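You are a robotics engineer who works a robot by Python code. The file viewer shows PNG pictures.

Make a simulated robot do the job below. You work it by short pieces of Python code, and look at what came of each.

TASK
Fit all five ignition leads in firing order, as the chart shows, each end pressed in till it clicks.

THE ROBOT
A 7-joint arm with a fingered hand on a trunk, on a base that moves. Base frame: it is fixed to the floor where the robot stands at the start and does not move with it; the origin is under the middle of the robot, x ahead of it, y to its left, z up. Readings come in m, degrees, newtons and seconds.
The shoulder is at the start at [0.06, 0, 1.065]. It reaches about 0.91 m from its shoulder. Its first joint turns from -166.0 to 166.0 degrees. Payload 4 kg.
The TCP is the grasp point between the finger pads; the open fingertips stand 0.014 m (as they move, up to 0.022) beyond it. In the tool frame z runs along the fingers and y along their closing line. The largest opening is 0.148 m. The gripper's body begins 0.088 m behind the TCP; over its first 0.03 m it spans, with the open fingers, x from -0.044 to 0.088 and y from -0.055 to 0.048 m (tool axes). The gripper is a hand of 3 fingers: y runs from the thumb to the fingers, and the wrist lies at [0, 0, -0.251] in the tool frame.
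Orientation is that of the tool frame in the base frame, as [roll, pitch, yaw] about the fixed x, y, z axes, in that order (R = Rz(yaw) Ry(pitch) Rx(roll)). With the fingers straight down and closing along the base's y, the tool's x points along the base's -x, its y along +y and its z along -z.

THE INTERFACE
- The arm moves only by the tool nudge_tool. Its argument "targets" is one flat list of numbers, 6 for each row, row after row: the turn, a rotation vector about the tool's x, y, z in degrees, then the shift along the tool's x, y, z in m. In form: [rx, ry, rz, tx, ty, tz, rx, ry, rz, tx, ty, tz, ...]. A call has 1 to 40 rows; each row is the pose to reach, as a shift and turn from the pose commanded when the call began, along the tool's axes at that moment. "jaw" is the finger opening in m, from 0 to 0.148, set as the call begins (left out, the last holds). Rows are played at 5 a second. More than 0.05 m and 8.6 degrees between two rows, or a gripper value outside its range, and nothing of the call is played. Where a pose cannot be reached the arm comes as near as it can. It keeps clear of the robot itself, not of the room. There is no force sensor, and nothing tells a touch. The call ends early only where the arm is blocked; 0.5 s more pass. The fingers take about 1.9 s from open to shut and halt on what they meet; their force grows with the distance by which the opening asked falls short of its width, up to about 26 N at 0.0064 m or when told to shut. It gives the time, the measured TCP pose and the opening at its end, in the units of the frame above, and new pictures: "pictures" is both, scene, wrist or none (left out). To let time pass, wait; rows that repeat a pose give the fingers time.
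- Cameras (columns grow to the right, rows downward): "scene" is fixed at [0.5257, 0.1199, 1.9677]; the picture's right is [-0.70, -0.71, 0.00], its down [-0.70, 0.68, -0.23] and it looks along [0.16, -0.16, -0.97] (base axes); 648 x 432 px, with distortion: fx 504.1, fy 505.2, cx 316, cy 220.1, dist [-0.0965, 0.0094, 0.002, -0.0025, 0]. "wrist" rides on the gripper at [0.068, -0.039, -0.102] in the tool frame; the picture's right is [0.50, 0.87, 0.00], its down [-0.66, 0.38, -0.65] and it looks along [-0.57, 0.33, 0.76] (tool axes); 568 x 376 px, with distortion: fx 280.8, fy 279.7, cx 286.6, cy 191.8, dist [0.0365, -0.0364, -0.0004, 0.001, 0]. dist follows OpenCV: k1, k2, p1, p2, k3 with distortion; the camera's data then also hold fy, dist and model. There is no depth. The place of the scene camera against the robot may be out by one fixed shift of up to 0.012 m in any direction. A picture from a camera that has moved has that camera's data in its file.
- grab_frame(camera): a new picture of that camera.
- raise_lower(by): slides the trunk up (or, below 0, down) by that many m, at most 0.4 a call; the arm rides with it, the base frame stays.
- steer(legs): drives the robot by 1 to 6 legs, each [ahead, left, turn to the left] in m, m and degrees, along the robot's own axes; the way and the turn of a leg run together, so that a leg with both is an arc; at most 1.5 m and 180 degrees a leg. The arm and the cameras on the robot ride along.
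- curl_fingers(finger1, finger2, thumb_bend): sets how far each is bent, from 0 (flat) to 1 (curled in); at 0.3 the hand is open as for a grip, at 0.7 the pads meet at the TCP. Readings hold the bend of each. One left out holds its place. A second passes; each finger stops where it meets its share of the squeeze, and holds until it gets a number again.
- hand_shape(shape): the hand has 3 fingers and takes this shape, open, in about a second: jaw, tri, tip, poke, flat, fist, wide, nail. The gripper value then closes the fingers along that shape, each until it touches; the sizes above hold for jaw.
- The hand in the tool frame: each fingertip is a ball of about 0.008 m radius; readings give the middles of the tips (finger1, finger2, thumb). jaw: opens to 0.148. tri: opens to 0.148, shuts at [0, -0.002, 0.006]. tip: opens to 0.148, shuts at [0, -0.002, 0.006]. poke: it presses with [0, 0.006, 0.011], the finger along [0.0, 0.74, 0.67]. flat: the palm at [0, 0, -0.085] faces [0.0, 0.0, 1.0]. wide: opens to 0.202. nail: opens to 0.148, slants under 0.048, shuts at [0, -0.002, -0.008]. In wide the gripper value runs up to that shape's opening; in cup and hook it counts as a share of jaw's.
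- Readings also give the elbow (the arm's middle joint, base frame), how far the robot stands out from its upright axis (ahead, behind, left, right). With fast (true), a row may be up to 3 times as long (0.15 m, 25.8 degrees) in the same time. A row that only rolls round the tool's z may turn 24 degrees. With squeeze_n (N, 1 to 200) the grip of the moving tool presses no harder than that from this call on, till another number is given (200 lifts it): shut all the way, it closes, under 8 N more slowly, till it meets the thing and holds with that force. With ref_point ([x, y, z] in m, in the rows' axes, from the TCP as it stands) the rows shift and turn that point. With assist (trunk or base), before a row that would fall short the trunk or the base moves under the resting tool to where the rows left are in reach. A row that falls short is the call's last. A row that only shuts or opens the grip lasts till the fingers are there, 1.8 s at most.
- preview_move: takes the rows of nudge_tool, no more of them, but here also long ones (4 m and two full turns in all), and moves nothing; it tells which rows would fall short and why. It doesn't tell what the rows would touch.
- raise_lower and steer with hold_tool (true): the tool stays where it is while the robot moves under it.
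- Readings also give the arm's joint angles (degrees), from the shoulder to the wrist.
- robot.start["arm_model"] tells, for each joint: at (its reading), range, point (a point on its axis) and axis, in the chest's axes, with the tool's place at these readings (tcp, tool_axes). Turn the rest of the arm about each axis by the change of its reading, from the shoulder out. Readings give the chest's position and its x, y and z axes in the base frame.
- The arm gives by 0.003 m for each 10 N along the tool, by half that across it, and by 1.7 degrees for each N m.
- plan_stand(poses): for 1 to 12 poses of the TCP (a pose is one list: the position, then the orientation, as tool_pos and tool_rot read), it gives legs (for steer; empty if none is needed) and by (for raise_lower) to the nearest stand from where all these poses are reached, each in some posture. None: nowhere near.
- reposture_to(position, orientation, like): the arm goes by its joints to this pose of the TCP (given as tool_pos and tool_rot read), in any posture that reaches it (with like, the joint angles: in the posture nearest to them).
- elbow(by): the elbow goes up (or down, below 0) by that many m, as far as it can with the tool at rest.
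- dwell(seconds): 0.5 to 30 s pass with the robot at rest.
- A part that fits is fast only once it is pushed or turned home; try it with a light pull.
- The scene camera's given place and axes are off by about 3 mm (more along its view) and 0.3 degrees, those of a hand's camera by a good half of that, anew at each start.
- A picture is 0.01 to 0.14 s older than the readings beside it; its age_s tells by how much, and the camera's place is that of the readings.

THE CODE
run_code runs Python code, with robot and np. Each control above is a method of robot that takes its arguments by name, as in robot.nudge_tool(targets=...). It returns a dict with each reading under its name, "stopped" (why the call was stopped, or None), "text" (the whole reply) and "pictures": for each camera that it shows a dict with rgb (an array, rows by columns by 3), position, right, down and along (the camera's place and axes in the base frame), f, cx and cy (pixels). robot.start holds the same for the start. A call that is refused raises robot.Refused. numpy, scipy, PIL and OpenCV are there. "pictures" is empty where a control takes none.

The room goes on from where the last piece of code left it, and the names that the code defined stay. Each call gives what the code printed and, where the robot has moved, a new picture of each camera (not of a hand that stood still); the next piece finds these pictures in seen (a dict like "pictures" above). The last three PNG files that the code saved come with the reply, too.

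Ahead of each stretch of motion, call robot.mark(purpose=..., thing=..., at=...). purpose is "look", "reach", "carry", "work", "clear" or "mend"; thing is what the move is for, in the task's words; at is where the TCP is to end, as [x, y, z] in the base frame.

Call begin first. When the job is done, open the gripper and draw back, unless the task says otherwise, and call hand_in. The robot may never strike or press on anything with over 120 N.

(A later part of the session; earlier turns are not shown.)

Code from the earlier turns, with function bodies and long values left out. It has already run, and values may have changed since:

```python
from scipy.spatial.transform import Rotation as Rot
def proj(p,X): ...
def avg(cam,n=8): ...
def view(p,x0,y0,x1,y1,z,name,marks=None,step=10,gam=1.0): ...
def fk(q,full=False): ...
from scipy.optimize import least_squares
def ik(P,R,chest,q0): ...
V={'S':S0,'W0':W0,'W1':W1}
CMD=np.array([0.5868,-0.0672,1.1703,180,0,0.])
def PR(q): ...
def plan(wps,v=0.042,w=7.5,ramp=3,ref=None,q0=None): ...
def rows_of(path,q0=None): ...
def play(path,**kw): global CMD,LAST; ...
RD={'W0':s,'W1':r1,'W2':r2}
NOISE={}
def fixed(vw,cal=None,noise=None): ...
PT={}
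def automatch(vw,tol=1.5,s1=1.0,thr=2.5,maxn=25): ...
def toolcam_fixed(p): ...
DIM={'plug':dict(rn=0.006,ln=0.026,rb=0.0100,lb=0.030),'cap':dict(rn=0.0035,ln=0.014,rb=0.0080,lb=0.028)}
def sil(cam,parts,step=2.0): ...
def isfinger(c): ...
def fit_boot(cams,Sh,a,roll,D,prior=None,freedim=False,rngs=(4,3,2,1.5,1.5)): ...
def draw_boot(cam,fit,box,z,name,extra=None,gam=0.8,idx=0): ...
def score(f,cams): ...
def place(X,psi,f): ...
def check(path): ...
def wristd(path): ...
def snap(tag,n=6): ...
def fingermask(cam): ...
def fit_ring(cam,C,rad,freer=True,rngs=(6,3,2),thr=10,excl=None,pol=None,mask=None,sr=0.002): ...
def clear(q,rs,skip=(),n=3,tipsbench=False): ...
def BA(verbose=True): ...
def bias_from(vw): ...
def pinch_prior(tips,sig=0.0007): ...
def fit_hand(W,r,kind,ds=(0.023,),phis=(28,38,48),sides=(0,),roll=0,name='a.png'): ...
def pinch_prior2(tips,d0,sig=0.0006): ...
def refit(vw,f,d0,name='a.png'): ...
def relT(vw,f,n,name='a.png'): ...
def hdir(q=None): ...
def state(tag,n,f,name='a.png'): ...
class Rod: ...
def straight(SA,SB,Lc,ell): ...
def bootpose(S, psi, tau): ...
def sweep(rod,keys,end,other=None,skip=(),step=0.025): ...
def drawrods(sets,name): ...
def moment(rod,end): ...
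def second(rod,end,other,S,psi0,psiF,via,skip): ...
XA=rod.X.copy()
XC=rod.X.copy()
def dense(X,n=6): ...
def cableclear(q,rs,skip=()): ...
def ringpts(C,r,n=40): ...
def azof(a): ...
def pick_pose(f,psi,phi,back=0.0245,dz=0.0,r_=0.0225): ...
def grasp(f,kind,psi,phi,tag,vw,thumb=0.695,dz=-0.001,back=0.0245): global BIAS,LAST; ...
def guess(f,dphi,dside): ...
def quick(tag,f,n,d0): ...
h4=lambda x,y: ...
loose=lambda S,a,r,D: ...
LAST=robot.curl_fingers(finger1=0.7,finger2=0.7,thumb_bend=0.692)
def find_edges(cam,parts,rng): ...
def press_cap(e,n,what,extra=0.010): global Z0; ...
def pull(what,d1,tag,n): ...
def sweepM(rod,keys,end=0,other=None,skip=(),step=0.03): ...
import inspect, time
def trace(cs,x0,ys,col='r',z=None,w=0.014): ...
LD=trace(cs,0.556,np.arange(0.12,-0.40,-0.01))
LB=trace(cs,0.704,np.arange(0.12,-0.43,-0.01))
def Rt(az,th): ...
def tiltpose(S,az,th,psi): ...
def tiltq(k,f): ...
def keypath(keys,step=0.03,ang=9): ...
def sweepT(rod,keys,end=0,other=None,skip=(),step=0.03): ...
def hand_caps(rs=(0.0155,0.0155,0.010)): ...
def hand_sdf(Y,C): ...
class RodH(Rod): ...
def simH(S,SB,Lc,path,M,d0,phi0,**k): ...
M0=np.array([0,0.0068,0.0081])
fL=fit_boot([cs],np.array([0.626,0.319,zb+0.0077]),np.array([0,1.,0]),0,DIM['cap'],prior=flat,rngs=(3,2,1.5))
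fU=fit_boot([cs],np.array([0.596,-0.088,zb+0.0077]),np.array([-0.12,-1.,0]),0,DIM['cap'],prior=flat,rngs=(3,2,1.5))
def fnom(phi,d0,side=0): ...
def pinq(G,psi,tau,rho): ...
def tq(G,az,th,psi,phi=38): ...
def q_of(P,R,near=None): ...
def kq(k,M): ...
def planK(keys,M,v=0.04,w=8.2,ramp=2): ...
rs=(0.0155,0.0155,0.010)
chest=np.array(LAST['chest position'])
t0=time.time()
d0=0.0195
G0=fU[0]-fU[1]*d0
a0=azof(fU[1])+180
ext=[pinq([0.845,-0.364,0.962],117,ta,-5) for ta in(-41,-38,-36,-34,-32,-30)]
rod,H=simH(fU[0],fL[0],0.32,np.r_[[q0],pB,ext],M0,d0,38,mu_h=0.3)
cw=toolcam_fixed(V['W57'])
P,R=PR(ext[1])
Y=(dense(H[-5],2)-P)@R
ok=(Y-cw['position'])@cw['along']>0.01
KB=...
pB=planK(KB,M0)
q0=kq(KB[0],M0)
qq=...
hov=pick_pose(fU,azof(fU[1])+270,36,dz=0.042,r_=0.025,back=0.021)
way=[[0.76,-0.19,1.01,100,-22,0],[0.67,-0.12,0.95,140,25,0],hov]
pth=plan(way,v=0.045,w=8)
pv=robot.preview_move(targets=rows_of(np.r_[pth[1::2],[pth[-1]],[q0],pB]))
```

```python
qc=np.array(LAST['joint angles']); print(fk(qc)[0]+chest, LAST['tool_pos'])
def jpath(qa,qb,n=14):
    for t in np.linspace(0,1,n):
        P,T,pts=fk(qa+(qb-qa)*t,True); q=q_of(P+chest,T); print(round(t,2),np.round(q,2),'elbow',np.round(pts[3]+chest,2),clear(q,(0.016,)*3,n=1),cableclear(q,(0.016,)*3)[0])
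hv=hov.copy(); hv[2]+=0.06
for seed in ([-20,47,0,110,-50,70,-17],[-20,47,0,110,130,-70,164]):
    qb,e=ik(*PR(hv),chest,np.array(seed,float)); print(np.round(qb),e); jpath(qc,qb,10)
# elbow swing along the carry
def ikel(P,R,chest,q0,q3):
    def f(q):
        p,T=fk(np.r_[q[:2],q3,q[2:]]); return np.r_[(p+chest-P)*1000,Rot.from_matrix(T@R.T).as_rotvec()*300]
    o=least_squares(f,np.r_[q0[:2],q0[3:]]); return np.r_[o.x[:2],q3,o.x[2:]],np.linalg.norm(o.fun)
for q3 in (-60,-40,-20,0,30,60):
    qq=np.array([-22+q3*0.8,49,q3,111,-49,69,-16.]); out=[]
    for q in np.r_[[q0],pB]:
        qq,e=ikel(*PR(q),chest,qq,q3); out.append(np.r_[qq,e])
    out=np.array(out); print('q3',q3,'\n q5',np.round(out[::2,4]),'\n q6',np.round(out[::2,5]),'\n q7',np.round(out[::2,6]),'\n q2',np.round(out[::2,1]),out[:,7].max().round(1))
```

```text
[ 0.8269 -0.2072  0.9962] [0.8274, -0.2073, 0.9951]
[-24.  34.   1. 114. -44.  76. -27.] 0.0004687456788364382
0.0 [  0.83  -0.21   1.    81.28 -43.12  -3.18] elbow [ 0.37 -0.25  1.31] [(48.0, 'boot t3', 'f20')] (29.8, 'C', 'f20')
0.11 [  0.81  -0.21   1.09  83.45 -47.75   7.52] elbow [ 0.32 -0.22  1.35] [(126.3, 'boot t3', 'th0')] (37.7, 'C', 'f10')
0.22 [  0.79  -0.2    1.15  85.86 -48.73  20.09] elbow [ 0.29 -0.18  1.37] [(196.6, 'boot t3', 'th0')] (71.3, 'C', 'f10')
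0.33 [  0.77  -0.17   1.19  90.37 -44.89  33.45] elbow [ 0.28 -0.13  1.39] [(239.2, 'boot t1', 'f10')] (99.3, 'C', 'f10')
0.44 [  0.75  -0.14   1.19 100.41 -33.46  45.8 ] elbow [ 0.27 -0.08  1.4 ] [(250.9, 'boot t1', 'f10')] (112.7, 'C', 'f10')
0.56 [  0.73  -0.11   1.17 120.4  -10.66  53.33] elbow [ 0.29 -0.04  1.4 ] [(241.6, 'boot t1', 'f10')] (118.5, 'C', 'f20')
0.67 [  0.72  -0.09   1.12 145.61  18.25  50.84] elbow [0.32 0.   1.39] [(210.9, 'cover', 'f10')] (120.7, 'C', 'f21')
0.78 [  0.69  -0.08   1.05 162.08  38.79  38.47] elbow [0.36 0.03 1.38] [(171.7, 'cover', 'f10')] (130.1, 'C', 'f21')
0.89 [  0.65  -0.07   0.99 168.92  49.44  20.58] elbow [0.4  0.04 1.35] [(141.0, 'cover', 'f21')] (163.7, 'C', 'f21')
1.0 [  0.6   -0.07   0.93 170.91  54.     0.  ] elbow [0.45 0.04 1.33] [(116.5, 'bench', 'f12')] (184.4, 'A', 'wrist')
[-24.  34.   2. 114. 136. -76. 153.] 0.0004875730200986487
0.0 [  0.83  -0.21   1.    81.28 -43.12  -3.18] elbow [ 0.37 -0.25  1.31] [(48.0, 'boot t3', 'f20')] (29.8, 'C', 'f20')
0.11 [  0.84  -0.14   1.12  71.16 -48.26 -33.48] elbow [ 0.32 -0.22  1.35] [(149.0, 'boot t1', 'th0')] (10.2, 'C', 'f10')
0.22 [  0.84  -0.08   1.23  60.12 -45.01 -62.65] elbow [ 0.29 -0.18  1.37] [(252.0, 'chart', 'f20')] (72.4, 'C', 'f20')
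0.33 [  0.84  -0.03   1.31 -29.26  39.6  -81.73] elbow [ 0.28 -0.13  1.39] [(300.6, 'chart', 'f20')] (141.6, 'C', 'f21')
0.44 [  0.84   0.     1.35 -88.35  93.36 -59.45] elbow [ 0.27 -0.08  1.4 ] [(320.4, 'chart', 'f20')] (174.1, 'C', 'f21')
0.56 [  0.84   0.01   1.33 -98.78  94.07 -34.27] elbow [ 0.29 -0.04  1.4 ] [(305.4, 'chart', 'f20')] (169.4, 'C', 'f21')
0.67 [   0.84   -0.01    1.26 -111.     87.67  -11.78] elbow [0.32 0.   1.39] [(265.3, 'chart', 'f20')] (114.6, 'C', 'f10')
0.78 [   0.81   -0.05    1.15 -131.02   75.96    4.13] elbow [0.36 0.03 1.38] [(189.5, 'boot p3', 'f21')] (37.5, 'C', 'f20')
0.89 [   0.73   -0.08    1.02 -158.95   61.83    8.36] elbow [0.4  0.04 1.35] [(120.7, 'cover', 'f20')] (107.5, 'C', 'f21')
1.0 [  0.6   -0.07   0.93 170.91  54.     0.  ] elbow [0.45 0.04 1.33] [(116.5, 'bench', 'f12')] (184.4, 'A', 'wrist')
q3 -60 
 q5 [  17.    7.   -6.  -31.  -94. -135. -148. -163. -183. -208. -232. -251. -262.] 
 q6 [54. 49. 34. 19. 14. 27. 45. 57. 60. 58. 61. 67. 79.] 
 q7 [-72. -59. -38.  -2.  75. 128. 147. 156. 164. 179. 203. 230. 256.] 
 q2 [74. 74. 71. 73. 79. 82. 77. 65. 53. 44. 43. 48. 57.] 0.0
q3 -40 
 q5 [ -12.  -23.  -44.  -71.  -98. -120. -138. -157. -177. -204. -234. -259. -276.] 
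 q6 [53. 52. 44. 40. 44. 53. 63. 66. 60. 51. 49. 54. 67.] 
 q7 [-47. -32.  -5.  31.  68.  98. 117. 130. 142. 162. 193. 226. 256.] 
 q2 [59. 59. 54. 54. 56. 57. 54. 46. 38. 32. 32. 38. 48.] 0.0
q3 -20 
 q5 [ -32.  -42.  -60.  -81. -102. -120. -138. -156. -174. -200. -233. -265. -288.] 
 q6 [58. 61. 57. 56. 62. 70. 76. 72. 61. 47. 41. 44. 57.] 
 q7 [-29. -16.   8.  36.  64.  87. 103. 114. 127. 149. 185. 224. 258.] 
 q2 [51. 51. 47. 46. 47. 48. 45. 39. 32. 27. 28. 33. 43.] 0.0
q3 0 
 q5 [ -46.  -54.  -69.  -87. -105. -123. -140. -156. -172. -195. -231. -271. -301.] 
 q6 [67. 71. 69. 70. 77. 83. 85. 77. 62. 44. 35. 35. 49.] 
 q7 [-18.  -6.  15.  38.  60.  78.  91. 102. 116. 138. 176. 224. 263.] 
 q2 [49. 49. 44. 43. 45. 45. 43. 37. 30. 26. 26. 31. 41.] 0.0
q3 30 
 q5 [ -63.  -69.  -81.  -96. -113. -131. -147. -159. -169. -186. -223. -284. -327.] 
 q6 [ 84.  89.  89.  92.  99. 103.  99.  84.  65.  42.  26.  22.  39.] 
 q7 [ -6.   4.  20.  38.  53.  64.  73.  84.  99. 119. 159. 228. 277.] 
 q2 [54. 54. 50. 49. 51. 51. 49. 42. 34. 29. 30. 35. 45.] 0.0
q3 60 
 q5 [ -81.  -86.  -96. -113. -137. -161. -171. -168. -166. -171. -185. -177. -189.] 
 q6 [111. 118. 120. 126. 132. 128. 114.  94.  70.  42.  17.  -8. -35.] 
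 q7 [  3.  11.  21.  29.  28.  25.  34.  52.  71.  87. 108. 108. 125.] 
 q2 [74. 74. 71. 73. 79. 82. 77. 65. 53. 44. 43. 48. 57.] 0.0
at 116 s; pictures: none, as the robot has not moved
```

```python
KB=[[*G0,a0,90,a0+90,36],[0.607,-0.085,0.84,84,98,162,36],[0.64,-0.15,0.877,90,98,135,36],[0.69,-0.225,0.916,94,84,102,37],[0.75,-0.29,0.955,98,52,76,40],[0.805,-0.34,0.985,104,14,72,42],[0.833,-0.364,0.978,112,-5,106,44]]
pB=planK(KB,M0); print(len(pB),wristd(pB)); q0=kq(KB[0],M0)
print(sorted([clear(q,rs,n=1)[0] for q in pB[1:]])[:3],sorted([cableclear(q,rs)[0] for q in pB])[:2])
for dz in (0,-0.08,-0.14):
  for q3 in (0,30):
    qq=np.array([-22+q3*0.8,49,q3,111,-49,69,-16.]); out=[]
    for q in np.r_[[q0],pB]:
        qq,e=ikel(*PR(q),chest+[0,0,dz],qq,q3); out.append(np.r_[qq,e])
    out=np.array(out); print('trunk',dz,'q3',q3,'max q4',out[:,3].max().round(),'\n vert',np.round(out[::2,5]*np.cos(np.radians(out[::2,4]))),'\n lat ',np.round(out[::2,5]*np.sin(np.radians(out[::2,4]))),'\n q5',np.round(out[::2,4]))
pv=robot.preview_move(targets=rows_of(np.r_[pth[2::3],[pth[-1]],[q0],pB])); print(pv['text'])
```

```text
27 [0.431 0.418 0.393 0.369 0.347 0.329 0.314 0.301 0.292 0.287 0.285 0.288 0.292 0.298 0.305 0.315 0.326 0.342 0.361 0.385 0.413 0.444 0.473 0.5
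 0.527 0.554 0.567]
[(22.3, 'bench', 'f12'), (28.7, 'bench', 'f12'), (31.9, 'bench', 'f12')] [(82.8, 'C', 'f11'), (82.9, 'C', 'f11')]
trunk 0 q3 0 max q4 142.0 
 vert [ 46.  41.  23.   3. -19. -40. -56. -61. -57. -43. -23.  -3.  14.  29.] 
 lat  [-48. -58. -65. -71. -75. -71. -62. -52. -41. -25. -11.   3.  22.  38.] 
 q5 [ -46.  -55.  -70.  -88. -104. -119. -132. -140. -144. -149. -154. -230. -302. -307.]
trunk 0 q3 30 max q4 142.0 
 vert [ 38.  32.  14. -10. -37. -61. -75. -77. -67. -48. -25.  -3.  17.  35.] 
 lat  [-75. -84. -88. -92. -92. -81. -65. -53. -44. -32. -20.  -8.   6.  17.] 
 q5 [ -63.  -69.  -81.  -96. -112. -127. -139. -146. -147. -146. -142. -110. -159. -155.]
trunk -0.08 q3 0 max q4 145.0 
 vert [ 53.  47.  29.   8. -14. -34. -47. -51. -45. -30. -10.  10.  25.  38.] 
 lat  [-51. -61. -67. -71. -73. -67. -57. -47. -38. -24. -11.   3.  23.  39.] 
 q5 [ -44.  -52.  -66.  -83. -101. -117. -130. -137. -140. -141. -132. -162. -138. -134.]
trunk -0.08 q3 30 max q4 145.0 
 vert [ 48.  41.  24.   2. -23. -43. -56. -58. -50. -32. -11.  10.  27.  44.] 
 lat  [-71. -81. -84. -86. -85. -76. -63. -52. -43. -30. -18.  -7.   8.  18.] 
 q5 [ -56.  -63.  -74.  -89. -105. -120. -132. -138. -140. -137. -122.  -35.   16.   22.]
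trunk -0.14 q3 0 max q4 145.0 
 vert [ 59.  51.  34.  13.  -9. -27. -39. -42. -35. -19.   0.  19.  34.  46.] 
 lat  [-54. -64. -69. -72. -72. -64. -54. -45. -36. -23. -11.   3.  23.  41.] 
 q5 [ -42.  -51.  -64.  -80.  -97. -113. -126. -133. -134. -129.  -88.    9.   34.   42.]
trunk -0.14 q3 30 max q4 145.0 
 vert [ 55.  48.  30.   9. -13. -31. -43. -45. -37. -20.  -0.  19.  36.  53.] 
 lat  [-70. -79. -81. -82. -79. -70. -58. -48. -40. -27. -16.  -6.   8.  19.] 
 q5 [ -52.  -59.  -70.  -84. -100. -114. -126. -133. -133. -127.  -91.  -17.   13.   20.]
every row is in reach
fingertips at the last pose, as now bent (base frame): [[0.828, -0.354, 0.979], [0.834, -0.374, 0.977], [0.819, -0.367, 0.968]]
at 116 s; pictures: scene, wrist
```

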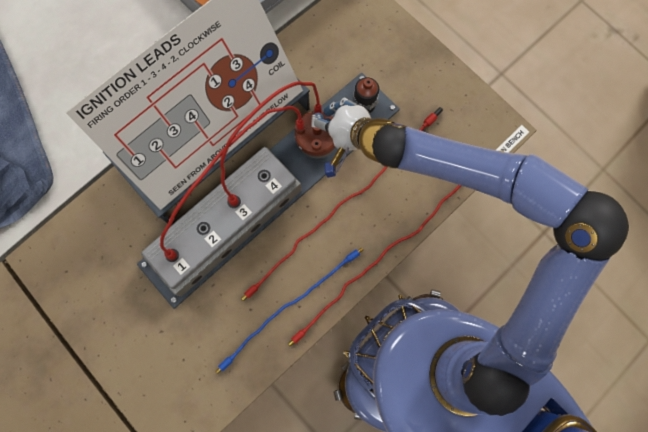

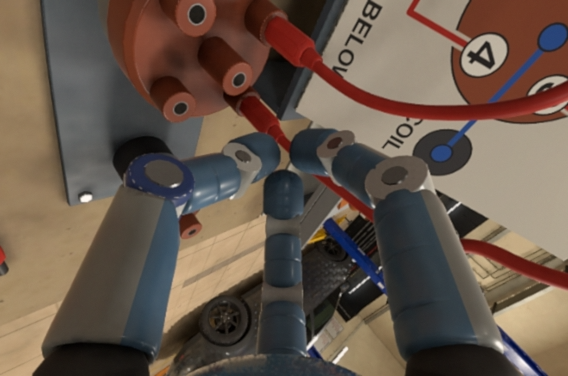

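```python
ext=[pinq([0.845,-0.364,0.962],108,ta,-4) for ta in(-41,-38,-36,-34,-32,-30,-28,-26)]
rod,H=simH(fU[0],fL[0],0.32,np.r_[[q0],pB,ext],M0,d0,38,mu_h=0.15)
drawrods([(h,(150,150,230),1) for h in H]+[(H[len(pB)],(0,0,255),3),(XA,(255,0,0),2),(XC,(255,0,0),2),(LB,(200,0,0),2),(LD,(200,0,0),2)],'a.png')
```

```text
0 [ 0.6   -0.064  0.819] [171.  54.  -0.] phi 39 side -0 tilt 93 az 81 | cable az 83 thumb 0 [0.649 0.314 0.804] []
1 [ 0.601 -0.068  0.828] [172.  57.   3.] phi 39 side -0 tilt 96 az 82 | cable az 83 thumb 1 [0.649 0.314 0.804] []
2 [ 0.604 -0.076  0.844] [175.  61.   9.] phi 40 side -1 tilt 101 az 83 | cable az 84 thumb 1 [0.649 0.314 0.804] []
3 [ 0.608 -0.089  0.857] [177.  62.  17.] phi 41 side -1 tilt 103 az 84 | cable az 85 thumb 2 [0.648 0.311 0.804] []
4 [ 0.614 -0.105  0.866] [180.  63.  24.] phi 41 side -1 tilt 103 az 85 | cable az 86 thumb 2 [0.645 0.295 0.804] []
5 [ 0.621 -0.121  0.873] [183.  63.  32.] phi 42 side -2 tilt 104 az 86 | cable az 88 thumb 2 [0.643 0.277 0.804] []
6 [ 0.628 -0.137  0.88 ] [186.  64.  40.] phi 42 side -2 tilt 104 az 87 | cable az 89 thumb 2 [0.642 0.26  0.803] []
7 [ 0.636 -0.154  0.887] [189.  66.  48.] phi 42 side -3 tilt 104 az 88 | cable az 90 thumb 2 [0.642 0.242 0.803] []
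8 [ 0.645 -0.17   0.894] [191.  65.  56.] phi 42 side -4 tilt 103 az 89 | cable az 92 thumb 2 [0.642 0.224 0.803] []
9 [ 0.654 -0.185  0.901] [189.  62.  64.] phi 42 side -5 tilt 100 az 90 | cable az 93 thumb 2 [0.643 0.206 0.802] []
10 [ 0.664 -0.201  0.907] [183.  54.  71.] phi 41 side -6 tilt 97 az 91 | cable az 94 thumb 2 [0.645 0.188 0.802] []
11 [ 0.674 -0.215  0.914] [166.  35.  78.] phi 40 side -7 tilt 94 az 92 | cable az 95 thumb 1 [0.648 0.17  0.802] []
12 [ 0.685 -0.23   0.921] [126.  -6.  81.] phi 38 side -8 tilt 90 az 94 | cable az 96 thumb 0 [0.651 0.151 0.802] []
13 [ 0.695 -0.243  0.927] [ 87. -45.  77.] phi 31 side -9 tilt 87 az 101 | cable az 98 thumb 0 [0.653 0.132 0.802] []
14 [ 0.706 -0.254  0.933] [ 72. -61.  70.] phi 20 side -10 tilt 85 az 112 | cable az 101 thumb 0 [0.652 0.113 0.802] ['f12']
15 [ 0.717 -0.265  0.94 ] [ 66. -66.  62.] phi 21 side -10 tilt 80 az 112 | cable az 102 thumb 0 [0.653 0.095 0.803] ['f12']
16 [ 0.728 -0.277  0.946] [ 64. -67.  54.] phi 21 side -9 tilt 74 az 111 | cable az 104 thumb 0 [0.656 0.074 0.803] ['f12']
17 [ 0.741 -0.289  0.954] [ 65. -65.  46.] phi 22 side -9 tilt 68 az 112 | cable az 105 thumb 0 [0.662 0.046 0.803] ['f12']
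18 [ 0.754 -0.3    0.962] [ 67. -62.  38.] phi 23 side -9 tilt 60 az 113 | cable az 107 thumb 0 [0.672 0.014 0.804] ['f12']
19 [ 0.766 -0.311  0.97 ] [ 69. -58.  31.] phi 24 side -9 tilt 52 az 114 | cable az 108 thumb 0 [ 0.685 -0.022  0.804] ['f12']
20 [ 0.777 -0.321  0.978] [ 70. -55.  23.] phi 25 side -9 tilt 44 az 115 | cable az 108 thumb 0 [ 0.704 -0.055  0.81 ] ['f12']
21 [ 0.789 -0.331  0.984] [ 71. -51.  16.] phi 26 side -9 tilt 36 az 118 | cable az 107 thumb 0 [ 0.722 -0.076  0.828] ['f12']
22 [ 0.801 -0.342  0.985] [ 73. -48.   9.] phi 27 side -10 tilt 28 az 122 | cable az 108 thumb 0 [ 0.731 -0.091  0.847] ['f12']
23 [ 0.809 -0.35   0.985] [ 79. -45.   4.] phi 27 side -10 tilt 22 az 131 | cable az 110 thumb 0 [ 0.734 -0.101  0.861] ['f12']
24 [ 0.814 -0.357  0.985] [ 86. -43.   0.] phi 28 side -10 tilt 19 az 141 | cable az 112 thumb 0 [ 0.729 -0.111  0.87 ] ['f12']
25 [ 0.818 -0.361  0.983] [ 94. -43.  -2.] phi 29 side -10 tilt 16 az 153 | cable az 117 thumb 0 [ 0.716 -0.127  0.873] ['f12']
26 [ 0.822 -0.365  0.981] [102. -43.  -4.] phi 30 side -11 tilt 15 az 163 | cable az 125 thumb 0 [ 0.683 -0.145  0.869] ['f12']
27 [ 0.823 -0.367  0.979] [106. -43.  -5.] phi 31 side -11 tilt 14 az 169 | cable az 130 thumb 0 [ 0.666 -0.161  0.875] ['f12']
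28 [ 0.835 -0.367  0.964] [108. -41.  -4.] phi 30 side -11 tilt 13 az 163 | cable az 132 thumb 0 [ 0.668 -0.165  0.861] ['f12']
29 [ 0.835 -0.367  0.964] [108. -38.  -4.] phi 30 side -11 tilt 11 az 156 | cable az 128 thumb 0 [ 0.687 -0.154  0.862] ['f12']
30 [ 0.835 -0.367  0.965] [108. -36.  -4.] phi 35 side -15 tilt 11 az 111 | cable az 112 thumb 0 [ 0.745 -0.12   0.84 ] ['f12']
31 [ 0.835 -0.367  0.965] [108. -34.  -4.] phi 47 side -16 tilt 18 az 61 | cable az 89 thumb 5 [ 0.845 -0.107  0.81 ] []
32 [ 0.836 -0.367  0.965] [108. -32.  -4.] phi 58 side -13 tilt 27 az 38 | cable az 67 thumb 12 [ 0.943 -0.117  0.804] []
33 [ 0.836 -0.367  0.966] [108. -30.  -4.] phi 66 side -5 tilt 36 az 22 | cable az 43 thumb 17 [ 1.047 -0.168  0.804] []
34 [ 0.836 -0.367  0.966] [108. -28.  -4.] phi 67 side -4 tilt 39 az 19 | cable az 43 thumb 17 [ 1.05  -0.169  0.804] []
35 [ 0.836 -0.367  0.966] [108. -26.  -4.] phi 67 side -4 tilt 41 az 19 | cable az 42 thumb 17 [ 1.052 -0.17   0.803] []
at 116 s; pictures: a.png
```

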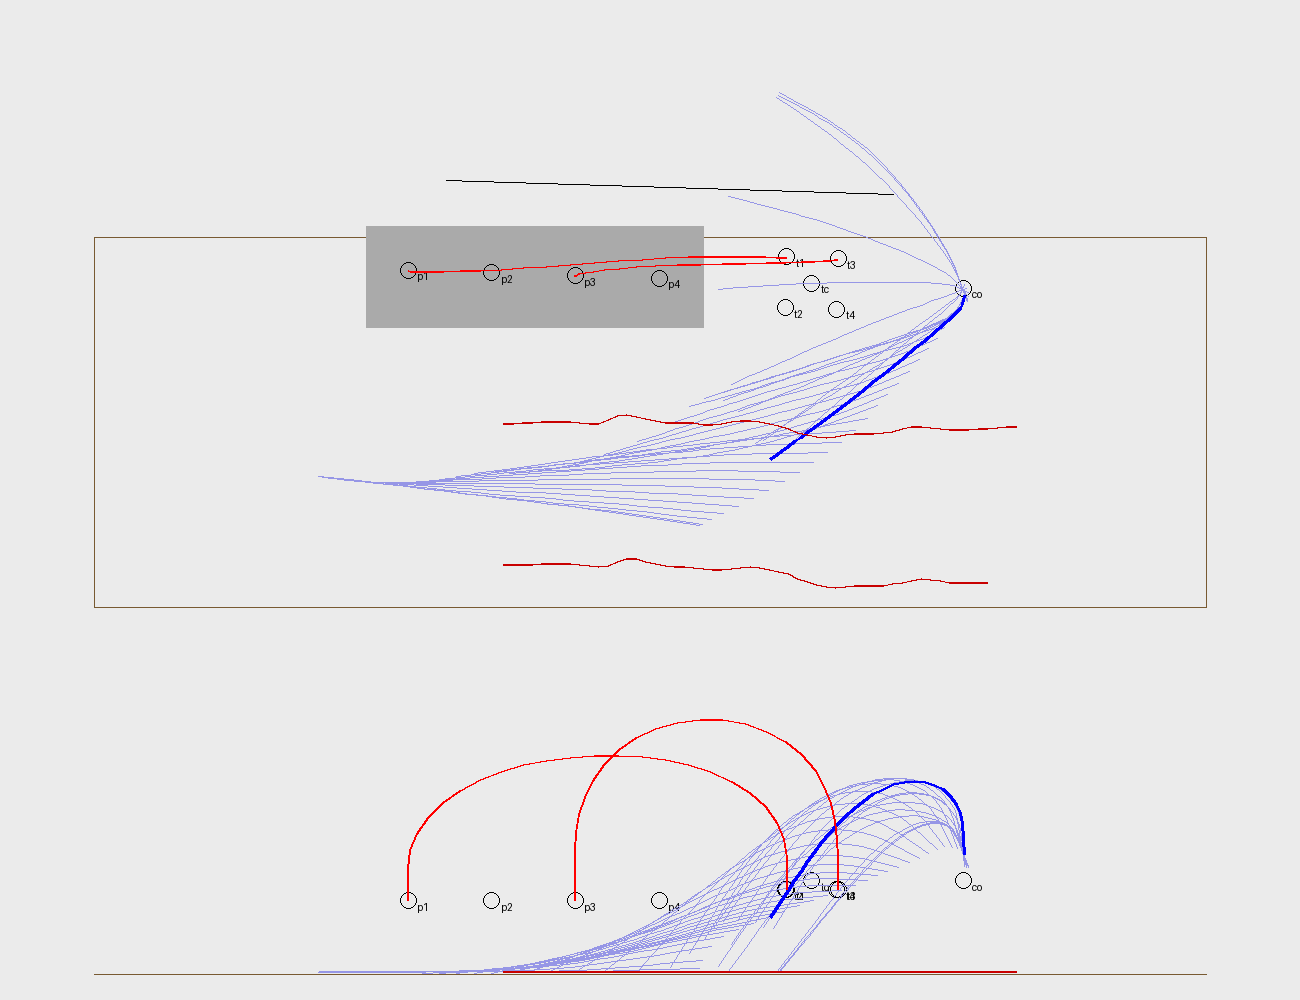

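```python
g=pick_pose(fU,azof(fU[1])+270,36,dz=-0.001,r_=0.0203,back=0.0205)
hov=pick_pose(fU,azof(fU[1])+270,36,dz=0.030,r_=0.025,back=0.029)
pth=plan([[0.76,-0.19,1.0,100,-22,0],[0.67,-0.10,0.94,140,25,0],hov],v=0.045,w=8); check(pth)
print(sorted([clear(q,(0.025,)*3,n=1)[0] for q in pth])[:3],sorted([cableclear(q,(0.025,)*3)[0] for q in pth])[:2])
robot.mark(purpose='mend',thing='coil lead, coil end',at=list(g[:3]))
r=play(pth,jaw=0.034); print(r['elbow'])
snap('W58',6); n=automatch('W58',tol=4); print('matched',n); BA(False); n=automatch('W58',tol=1.5); print(n); BA(False); print(NOISE['W58']*1000)
cw=fixed('W58')
fU2=fit_boot([cw],fU[0],fU[1],0,DIM['cap'],prior=loose,rngs=(6,4,2,1.5))
print(fU2[:3],azof(fU2[1]),fU2[5],score(fU2,[cw]))
u=proj(cw,fU2[0]).astype(int); draw_boot(cw,fU2,(u[0]-60,max(u[1]-50,0),u[0]+70,u[1]+60),7,'a.png')
```

```text
19 every row is in reach
[(43.1, 'bench', 'f12'), (51.0, 'bench', 'f12'), (51.5, 'boot t1', 'f10')] [(33.3, 'C', 'f20'), (44.7, 'C', 'f20')]
t 120.4 stopped None pos [ 0.601  -0.0597  0.8534] err mm [-0.7  0.7  0.1] rot err [ 0.11  0.08 -0.01] open 0.0332 bend [0.61, 0.61, 0.61] 
 tips [[0.0221, 0.0117, 0.0055], [-0.0212, 0.0122, 0.0064], [-0.0001, -0.0252, 0.0055]] 
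 q [-163.9, -62.7, -125.2, 111.7, -72.5, 103.7, -0.6] chest [0.1905, -0.0489, 1.0653]
[0.5545, -0.1063, 1.202]
matched 12
12
[-0.0687 -1.0356  0.5262 -0.5446  0.0364 -0.3648]
(array([ 0.5968, -0.0863,  0.8086]), array([-0.1658, -0.986 ,  0.0187]), np.float64(-4.285191199681483)) -99.54600038826375 [0.3202 0.618  0.7641 0.3513 0.5556 4.3387 0.001  0.001  0.001  0.001 ] 40.18291793689069
at 120 s; pictures: scene, wrist, a.png
```

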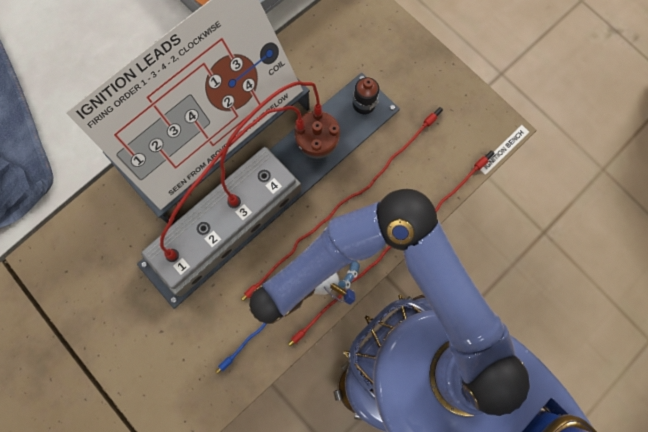

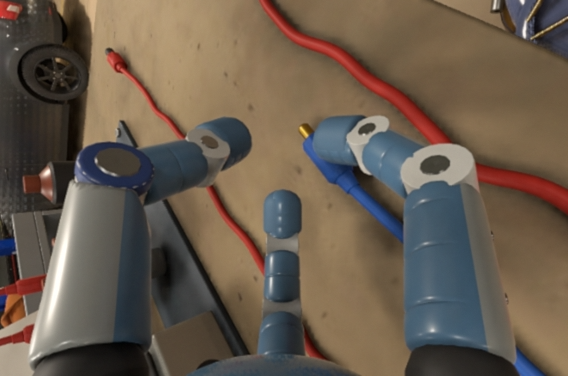

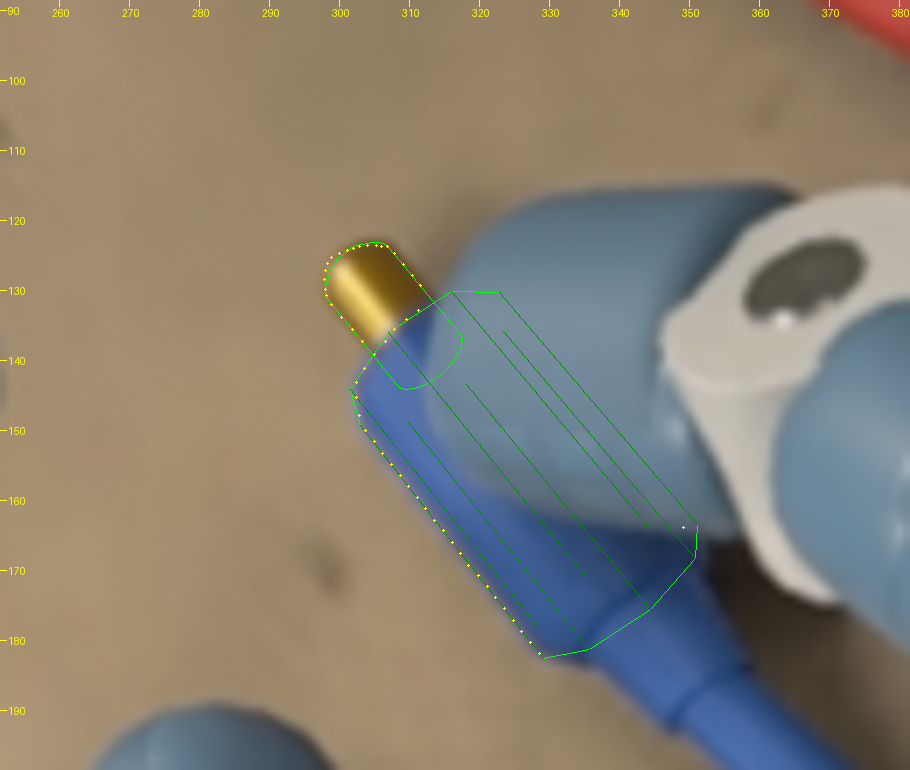

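```python
BIAS=bias_from('W58'); print(BIAS)
fU3=(np.array([0.5968,-0.0863,0.8089]),np.array([-0.164,-0.9865,0]),0,DIM['cap']); psi=azof(fU3[1])+270
g=pick_pose(fU3,psi,36,dz=-0.0023,r_=0.0203,back=0.0208)
KB[-1]=[0.835,-0.364,0.978,112,-5,107,47]; KB[-2][6]=43
pB=planK(KB,M0); pv=robot.preview_move(targets=rows_of(np.r_[[g],pB])); print(pv['text'].split('\n')[0])
if 'every row is in reach' in pv['text']:
    f59=grasp(fU3,'cap',psi,36,'W59','W58',dz=-0.0023,back=0.0208)
```

```text
[-0.0005 -0.0001  0.0002]
every row is in reach
t 121.7 stopped None pos [ 0.6002 -0.0677  0.8189] err mm [-0.3 -0.9  0. ] rot err [-0.16  0.23 -0.06] open 0.0243 bend [0.64, 0.64, 0.63] 
 tips [[0.0169, 0.0092, 0.006], [-0.016, 0.0096, 0.0063], [-0.0001, -0.0202, 0.0065]] 
 q [-164.0, -67.3, -127.2, 110.7, -75.8, 102.9, 1.4] chest [0.1894, -0.0484, 1.0636]
t 122.7 stopped None pos [ 0.6004 -0.0672  0.8187] err mm [-0.1 -0.4 -0.2] rot err [-0.    0.   -0.16] open 0.0071 bend [0.65, 0.65, 0.69] 
 tips [[0.0143, 0.0071, 0.0088], [-0.0135, 0.0055, 0.0082], [0.0003, -0.0101, 0.0055]] 
 q [-164.0, -67.3, -127.1, 110.7, -75.8, 102.9, 1.4] chest [0.1896, -0.0483, 1.0635]
score 33.9 shoulder [ 0.0005 -0.0047  0.0241] axis [-0.0011 -0.598   0.8015] phi 36.7 side -0.1 roll -0.4 pinch->shoulder 19.1 off [0.1 0.4 0.3] sd [0.52 0.23 1.06 0.31 0.44]
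at 123 s; pictures: scene, wrist, a.png
```

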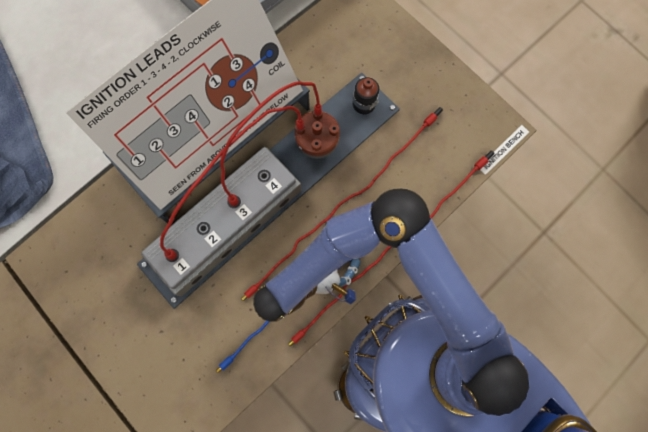

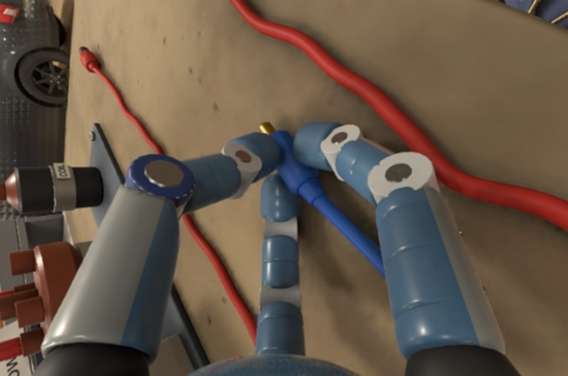

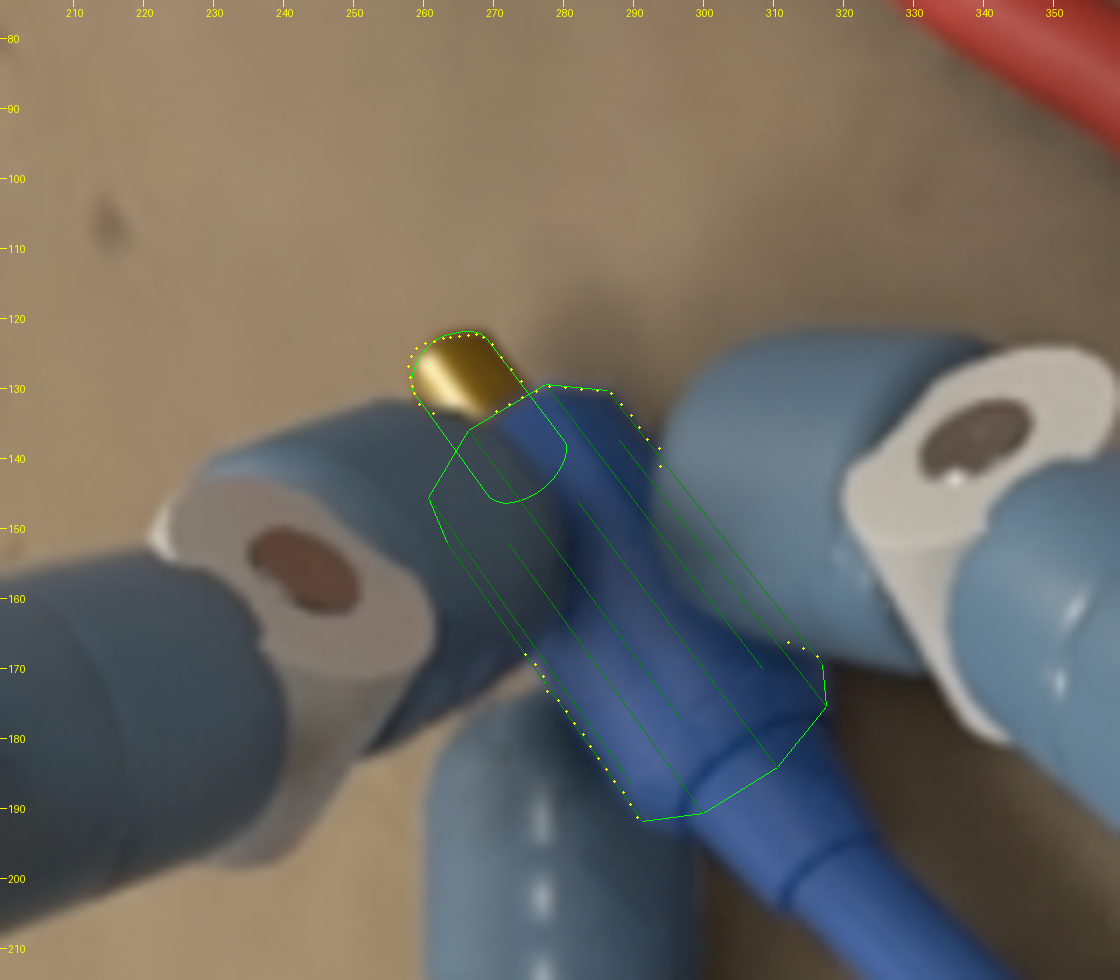

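```python
P,R=PR(CMD); K0=[*(P+R@M0),CMD[3]-90,90,CMD[3],36]
p1_=planK([K0]+KB[1:5],M0); check(p1_); print(np.round(p1_[0]-CMD,3))
robot.mark(purpose='carry',thing='coil lead, coil end',at=list(place(PT['co']+[0,0,0.003],107,f59)[:3]))
r=play(p1_,pictures='both'); V['W60']=r['pictures']['wrist']; RD['W60']=r; S60=r['pictures']['scene']; print(r['elbow'])
view(V['W60'],200,75,400,260,5,'b.png',gam=0.7,step=20)
f60=fit_hand(V['W60'],LAST,'cap',ds=(0.019,),phis=(22,30,38),sides=(-3,-10),name='a.png')
```

```text
18 every row is in reach
[ 0.001 -0.003  0.009  1.013  2.636  2.769]
t 126.8 stopped None pos [ 0.7404 -0.2865  0.9539] err mm [0.5 1.  0.8] rot err [-0.08 -0.03  0.14] open 0.0075 bend [0.65, 0.65, 0.69] 
 tips [[0.0151, 0.0061, 0.0078], [-0.0135, 0.0055, 0.0082], [0.0003, -0.0101, 0.0055]] 
 q [-119.8, -48.8, -126.4, 134.0, -150.0, 81.0, 91.2] chest [0.1906, -0.0499, 1.0641]
[0.4091, -0.2662, 1.2698]
score 12.3 shoulder [-0.0001 -0.0066  0.0152] axis [-0.0846 -0.8603  0.5028] phi 59.7 side -4.9 roll -26.0 pinch->shoulder 14.3 off [ 0.3 -0.  -0. ] sd [0.56 0.23 0.98 0.62 1.29]
at 127 s; pictures: scene, wrist, b.png, a.png
```

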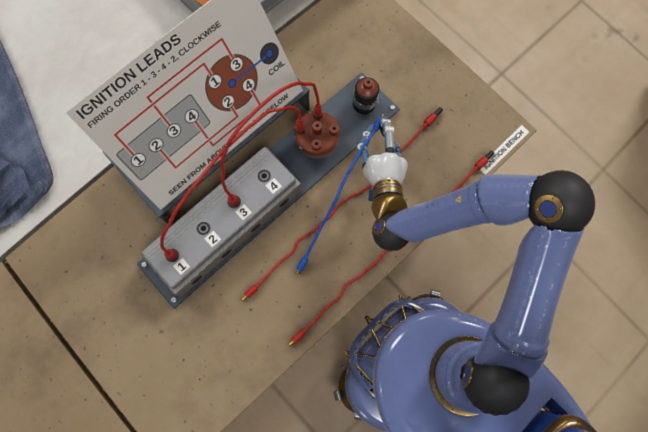

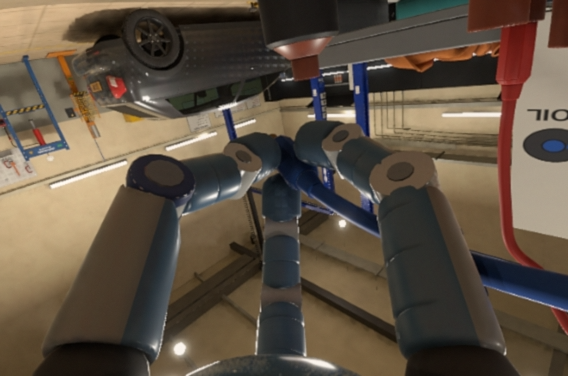

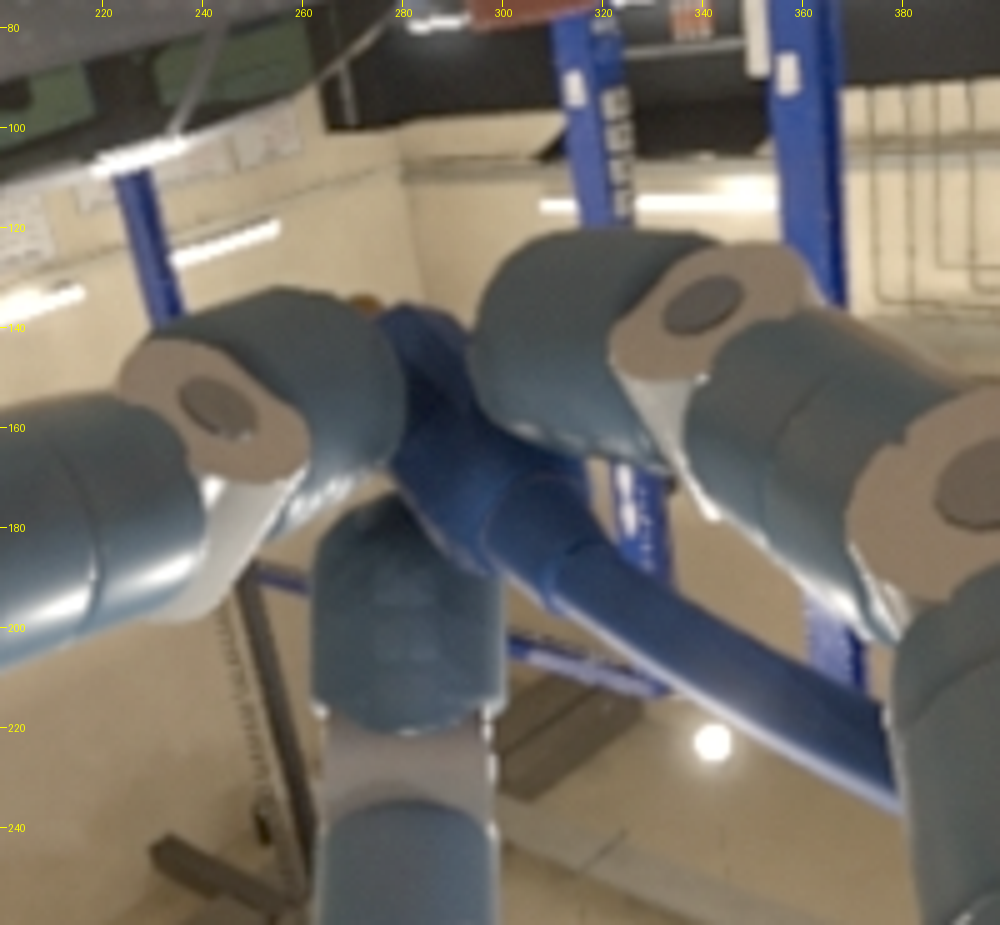

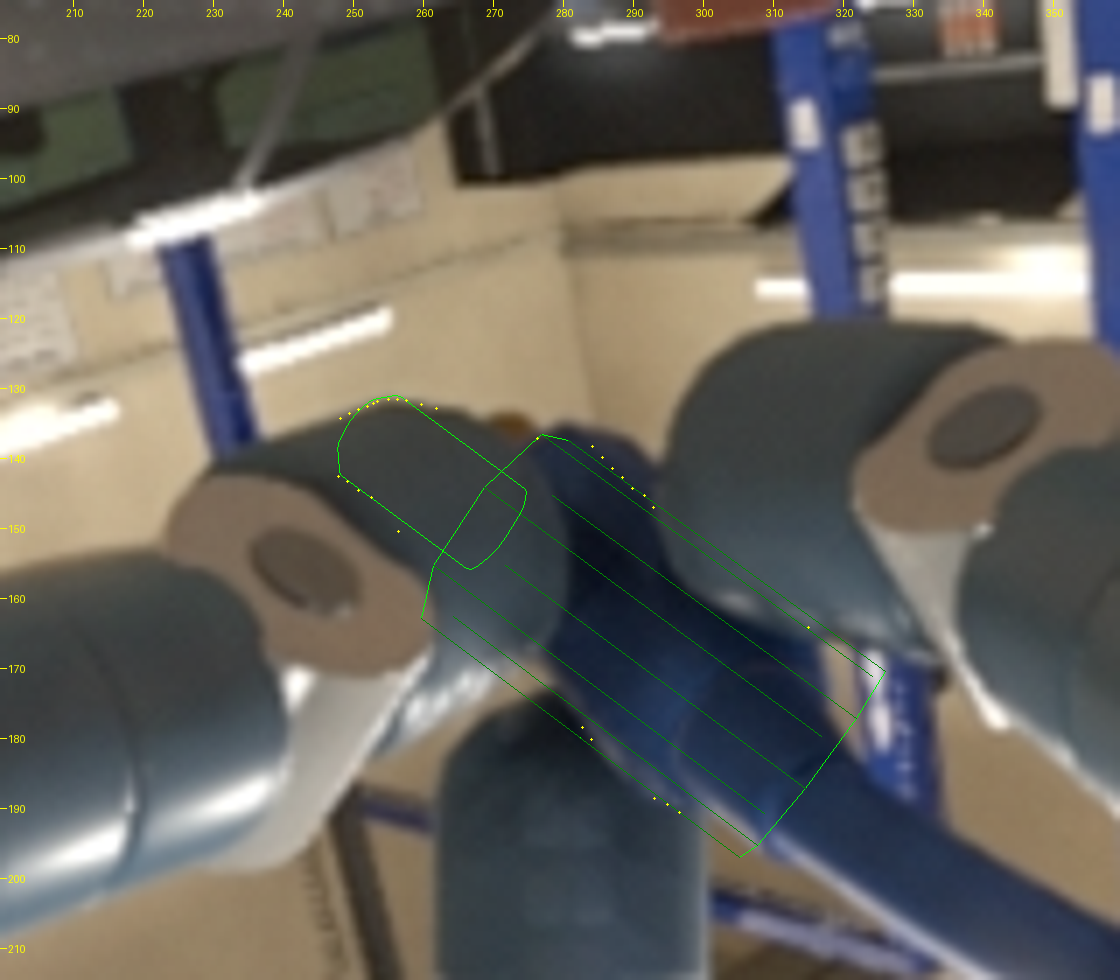

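```python
snap('W61',8); S61=avg('scene',6); V['S61']=S61; r=robot.grab_frame(camera='wrist'); print(r['t'],r['fingertips'])
view(V['W61'],255,120,345,215,11,'a.png',gam=0.5,step=5)
view(V['W59'],255,115,345,215,11,'b.png',gam=0.6,step=5)
view(S61,285,100,420,285,6,'c.png')
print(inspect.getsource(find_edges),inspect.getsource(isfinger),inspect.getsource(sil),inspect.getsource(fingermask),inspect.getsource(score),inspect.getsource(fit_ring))
```

```text
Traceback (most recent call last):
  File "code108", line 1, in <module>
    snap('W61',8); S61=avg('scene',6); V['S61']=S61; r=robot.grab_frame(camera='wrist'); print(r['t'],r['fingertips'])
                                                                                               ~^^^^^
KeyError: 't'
at 132 s; pictures: none, as the robot has not moved
```

```python
view(V['W61'],255,120,345,215,11,'a.png',gam=0.5,step=5)
view(V['W59'],255,115,345,215,11,'b.png',gam=0.6,step=5)
view(S61,285,100,420,285,6,'c.png')
print(r['text'][:600])
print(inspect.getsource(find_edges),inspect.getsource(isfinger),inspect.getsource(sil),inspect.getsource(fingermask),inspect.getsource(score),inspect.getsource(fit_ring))
```

```text
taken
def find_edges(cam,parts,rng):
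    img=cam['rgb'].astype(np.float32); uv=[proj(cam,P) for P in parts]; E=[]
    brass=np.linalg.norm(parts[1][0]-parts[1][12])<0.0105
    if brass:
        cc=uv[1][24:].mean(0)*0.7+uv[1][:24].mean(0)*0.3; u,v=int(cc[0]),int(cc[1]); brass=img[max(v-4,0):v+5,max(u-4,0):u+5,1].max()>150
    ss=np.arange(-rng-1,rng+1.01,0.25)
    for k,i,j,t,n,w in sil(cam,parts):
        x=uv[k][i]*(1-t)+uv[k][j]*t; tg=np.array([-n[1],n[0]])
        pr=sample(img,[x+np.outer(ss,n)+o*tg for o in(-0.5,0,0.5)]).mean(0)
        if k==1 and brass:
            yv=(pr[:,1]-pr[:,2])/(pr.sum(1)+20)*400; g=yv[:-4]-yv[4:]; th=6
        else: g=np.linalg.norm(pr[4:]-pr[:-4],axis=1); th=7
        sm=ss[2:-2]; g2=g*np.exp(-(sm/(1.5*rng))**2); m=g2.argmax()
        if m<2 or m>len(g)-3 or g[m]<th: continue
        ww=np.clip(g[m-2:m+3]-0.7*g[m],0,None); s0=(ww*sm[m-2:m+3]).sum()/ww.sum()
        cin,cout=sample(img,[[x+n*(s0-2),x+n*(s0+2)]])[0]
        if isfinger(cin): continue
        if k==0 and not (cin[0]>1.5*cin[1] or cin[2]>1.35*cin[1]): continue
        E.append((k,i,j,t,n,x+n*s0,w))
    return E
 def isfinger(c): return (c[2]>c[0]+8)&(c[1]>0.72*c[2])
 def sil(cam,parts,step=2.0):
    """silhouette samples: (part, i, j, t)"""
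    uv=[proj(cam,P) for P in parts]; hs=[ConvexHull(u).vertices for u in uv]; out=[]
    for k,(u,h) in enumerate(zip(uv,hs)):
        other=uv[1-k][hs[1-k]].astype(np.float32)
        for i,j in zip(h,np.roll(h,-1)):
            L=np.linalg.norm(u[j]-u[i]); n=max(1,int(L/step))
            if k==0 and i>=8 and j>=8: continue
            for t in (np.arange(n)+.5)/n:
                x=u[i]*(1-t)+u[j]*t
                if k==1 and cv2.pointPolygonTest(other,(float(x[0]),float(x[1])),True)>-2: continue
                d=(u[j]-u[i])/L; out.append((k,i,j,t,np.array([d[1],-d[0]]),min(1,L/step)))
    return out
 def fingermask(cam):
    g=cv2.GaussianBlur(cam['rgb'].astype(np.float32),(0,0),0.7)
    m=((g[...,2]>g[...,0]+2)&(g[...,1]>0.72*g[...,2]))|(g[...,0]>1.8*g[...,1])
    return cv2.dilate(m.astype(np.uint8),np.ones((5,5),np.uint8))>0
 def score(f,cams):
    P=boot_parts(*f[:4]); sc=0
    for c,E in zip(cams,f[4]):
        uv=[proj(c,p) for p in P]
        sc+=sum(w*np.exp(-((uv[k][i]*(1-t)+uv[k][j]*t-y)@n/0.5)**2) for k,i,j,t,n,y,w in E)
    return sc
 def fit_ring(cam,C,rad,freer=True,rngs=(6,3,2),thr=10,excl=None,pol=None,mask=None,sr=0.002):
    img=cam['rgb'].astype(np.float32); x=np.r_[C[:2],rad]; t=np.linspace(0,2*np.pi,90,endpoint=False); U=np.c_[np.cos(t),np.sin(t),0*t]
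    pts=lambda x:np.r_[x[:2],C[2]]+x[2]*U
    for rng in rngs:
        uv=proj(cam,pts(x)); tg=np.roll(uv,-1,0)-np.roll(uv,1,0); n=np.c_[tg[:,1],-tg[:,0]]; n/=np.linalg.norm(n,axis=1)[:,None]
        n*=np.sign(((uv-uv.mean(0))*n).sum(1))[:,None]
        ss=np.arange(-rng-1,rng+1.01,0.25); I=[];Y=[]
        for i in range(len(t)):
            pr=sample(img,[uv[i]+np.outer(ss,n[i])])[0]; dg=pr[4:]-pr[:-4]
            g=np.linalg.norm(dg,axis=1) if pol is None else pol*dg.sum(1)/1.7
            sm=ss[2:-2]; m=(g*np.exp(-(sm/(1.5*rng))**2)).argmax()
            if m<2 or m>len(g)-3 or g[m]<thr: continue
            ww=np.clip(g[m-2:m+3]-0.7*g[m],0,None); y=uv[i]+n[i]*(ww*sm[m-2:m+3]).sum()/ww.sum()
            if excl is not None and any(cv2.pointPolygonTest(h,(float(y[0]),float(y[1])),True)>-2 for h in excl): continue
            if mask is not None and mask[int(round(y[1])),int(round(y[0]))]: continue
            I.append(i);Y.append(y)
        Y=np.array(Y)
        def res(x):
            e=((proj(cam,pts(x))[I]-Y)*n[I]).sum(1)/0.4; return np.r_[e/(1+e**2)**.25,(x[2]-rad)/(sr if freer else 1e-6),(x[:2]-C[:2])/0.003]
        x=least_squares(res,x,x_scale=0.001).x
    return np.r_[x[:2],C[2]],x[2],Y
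at 132 s; pictures: a.png, b.png, c.png
```

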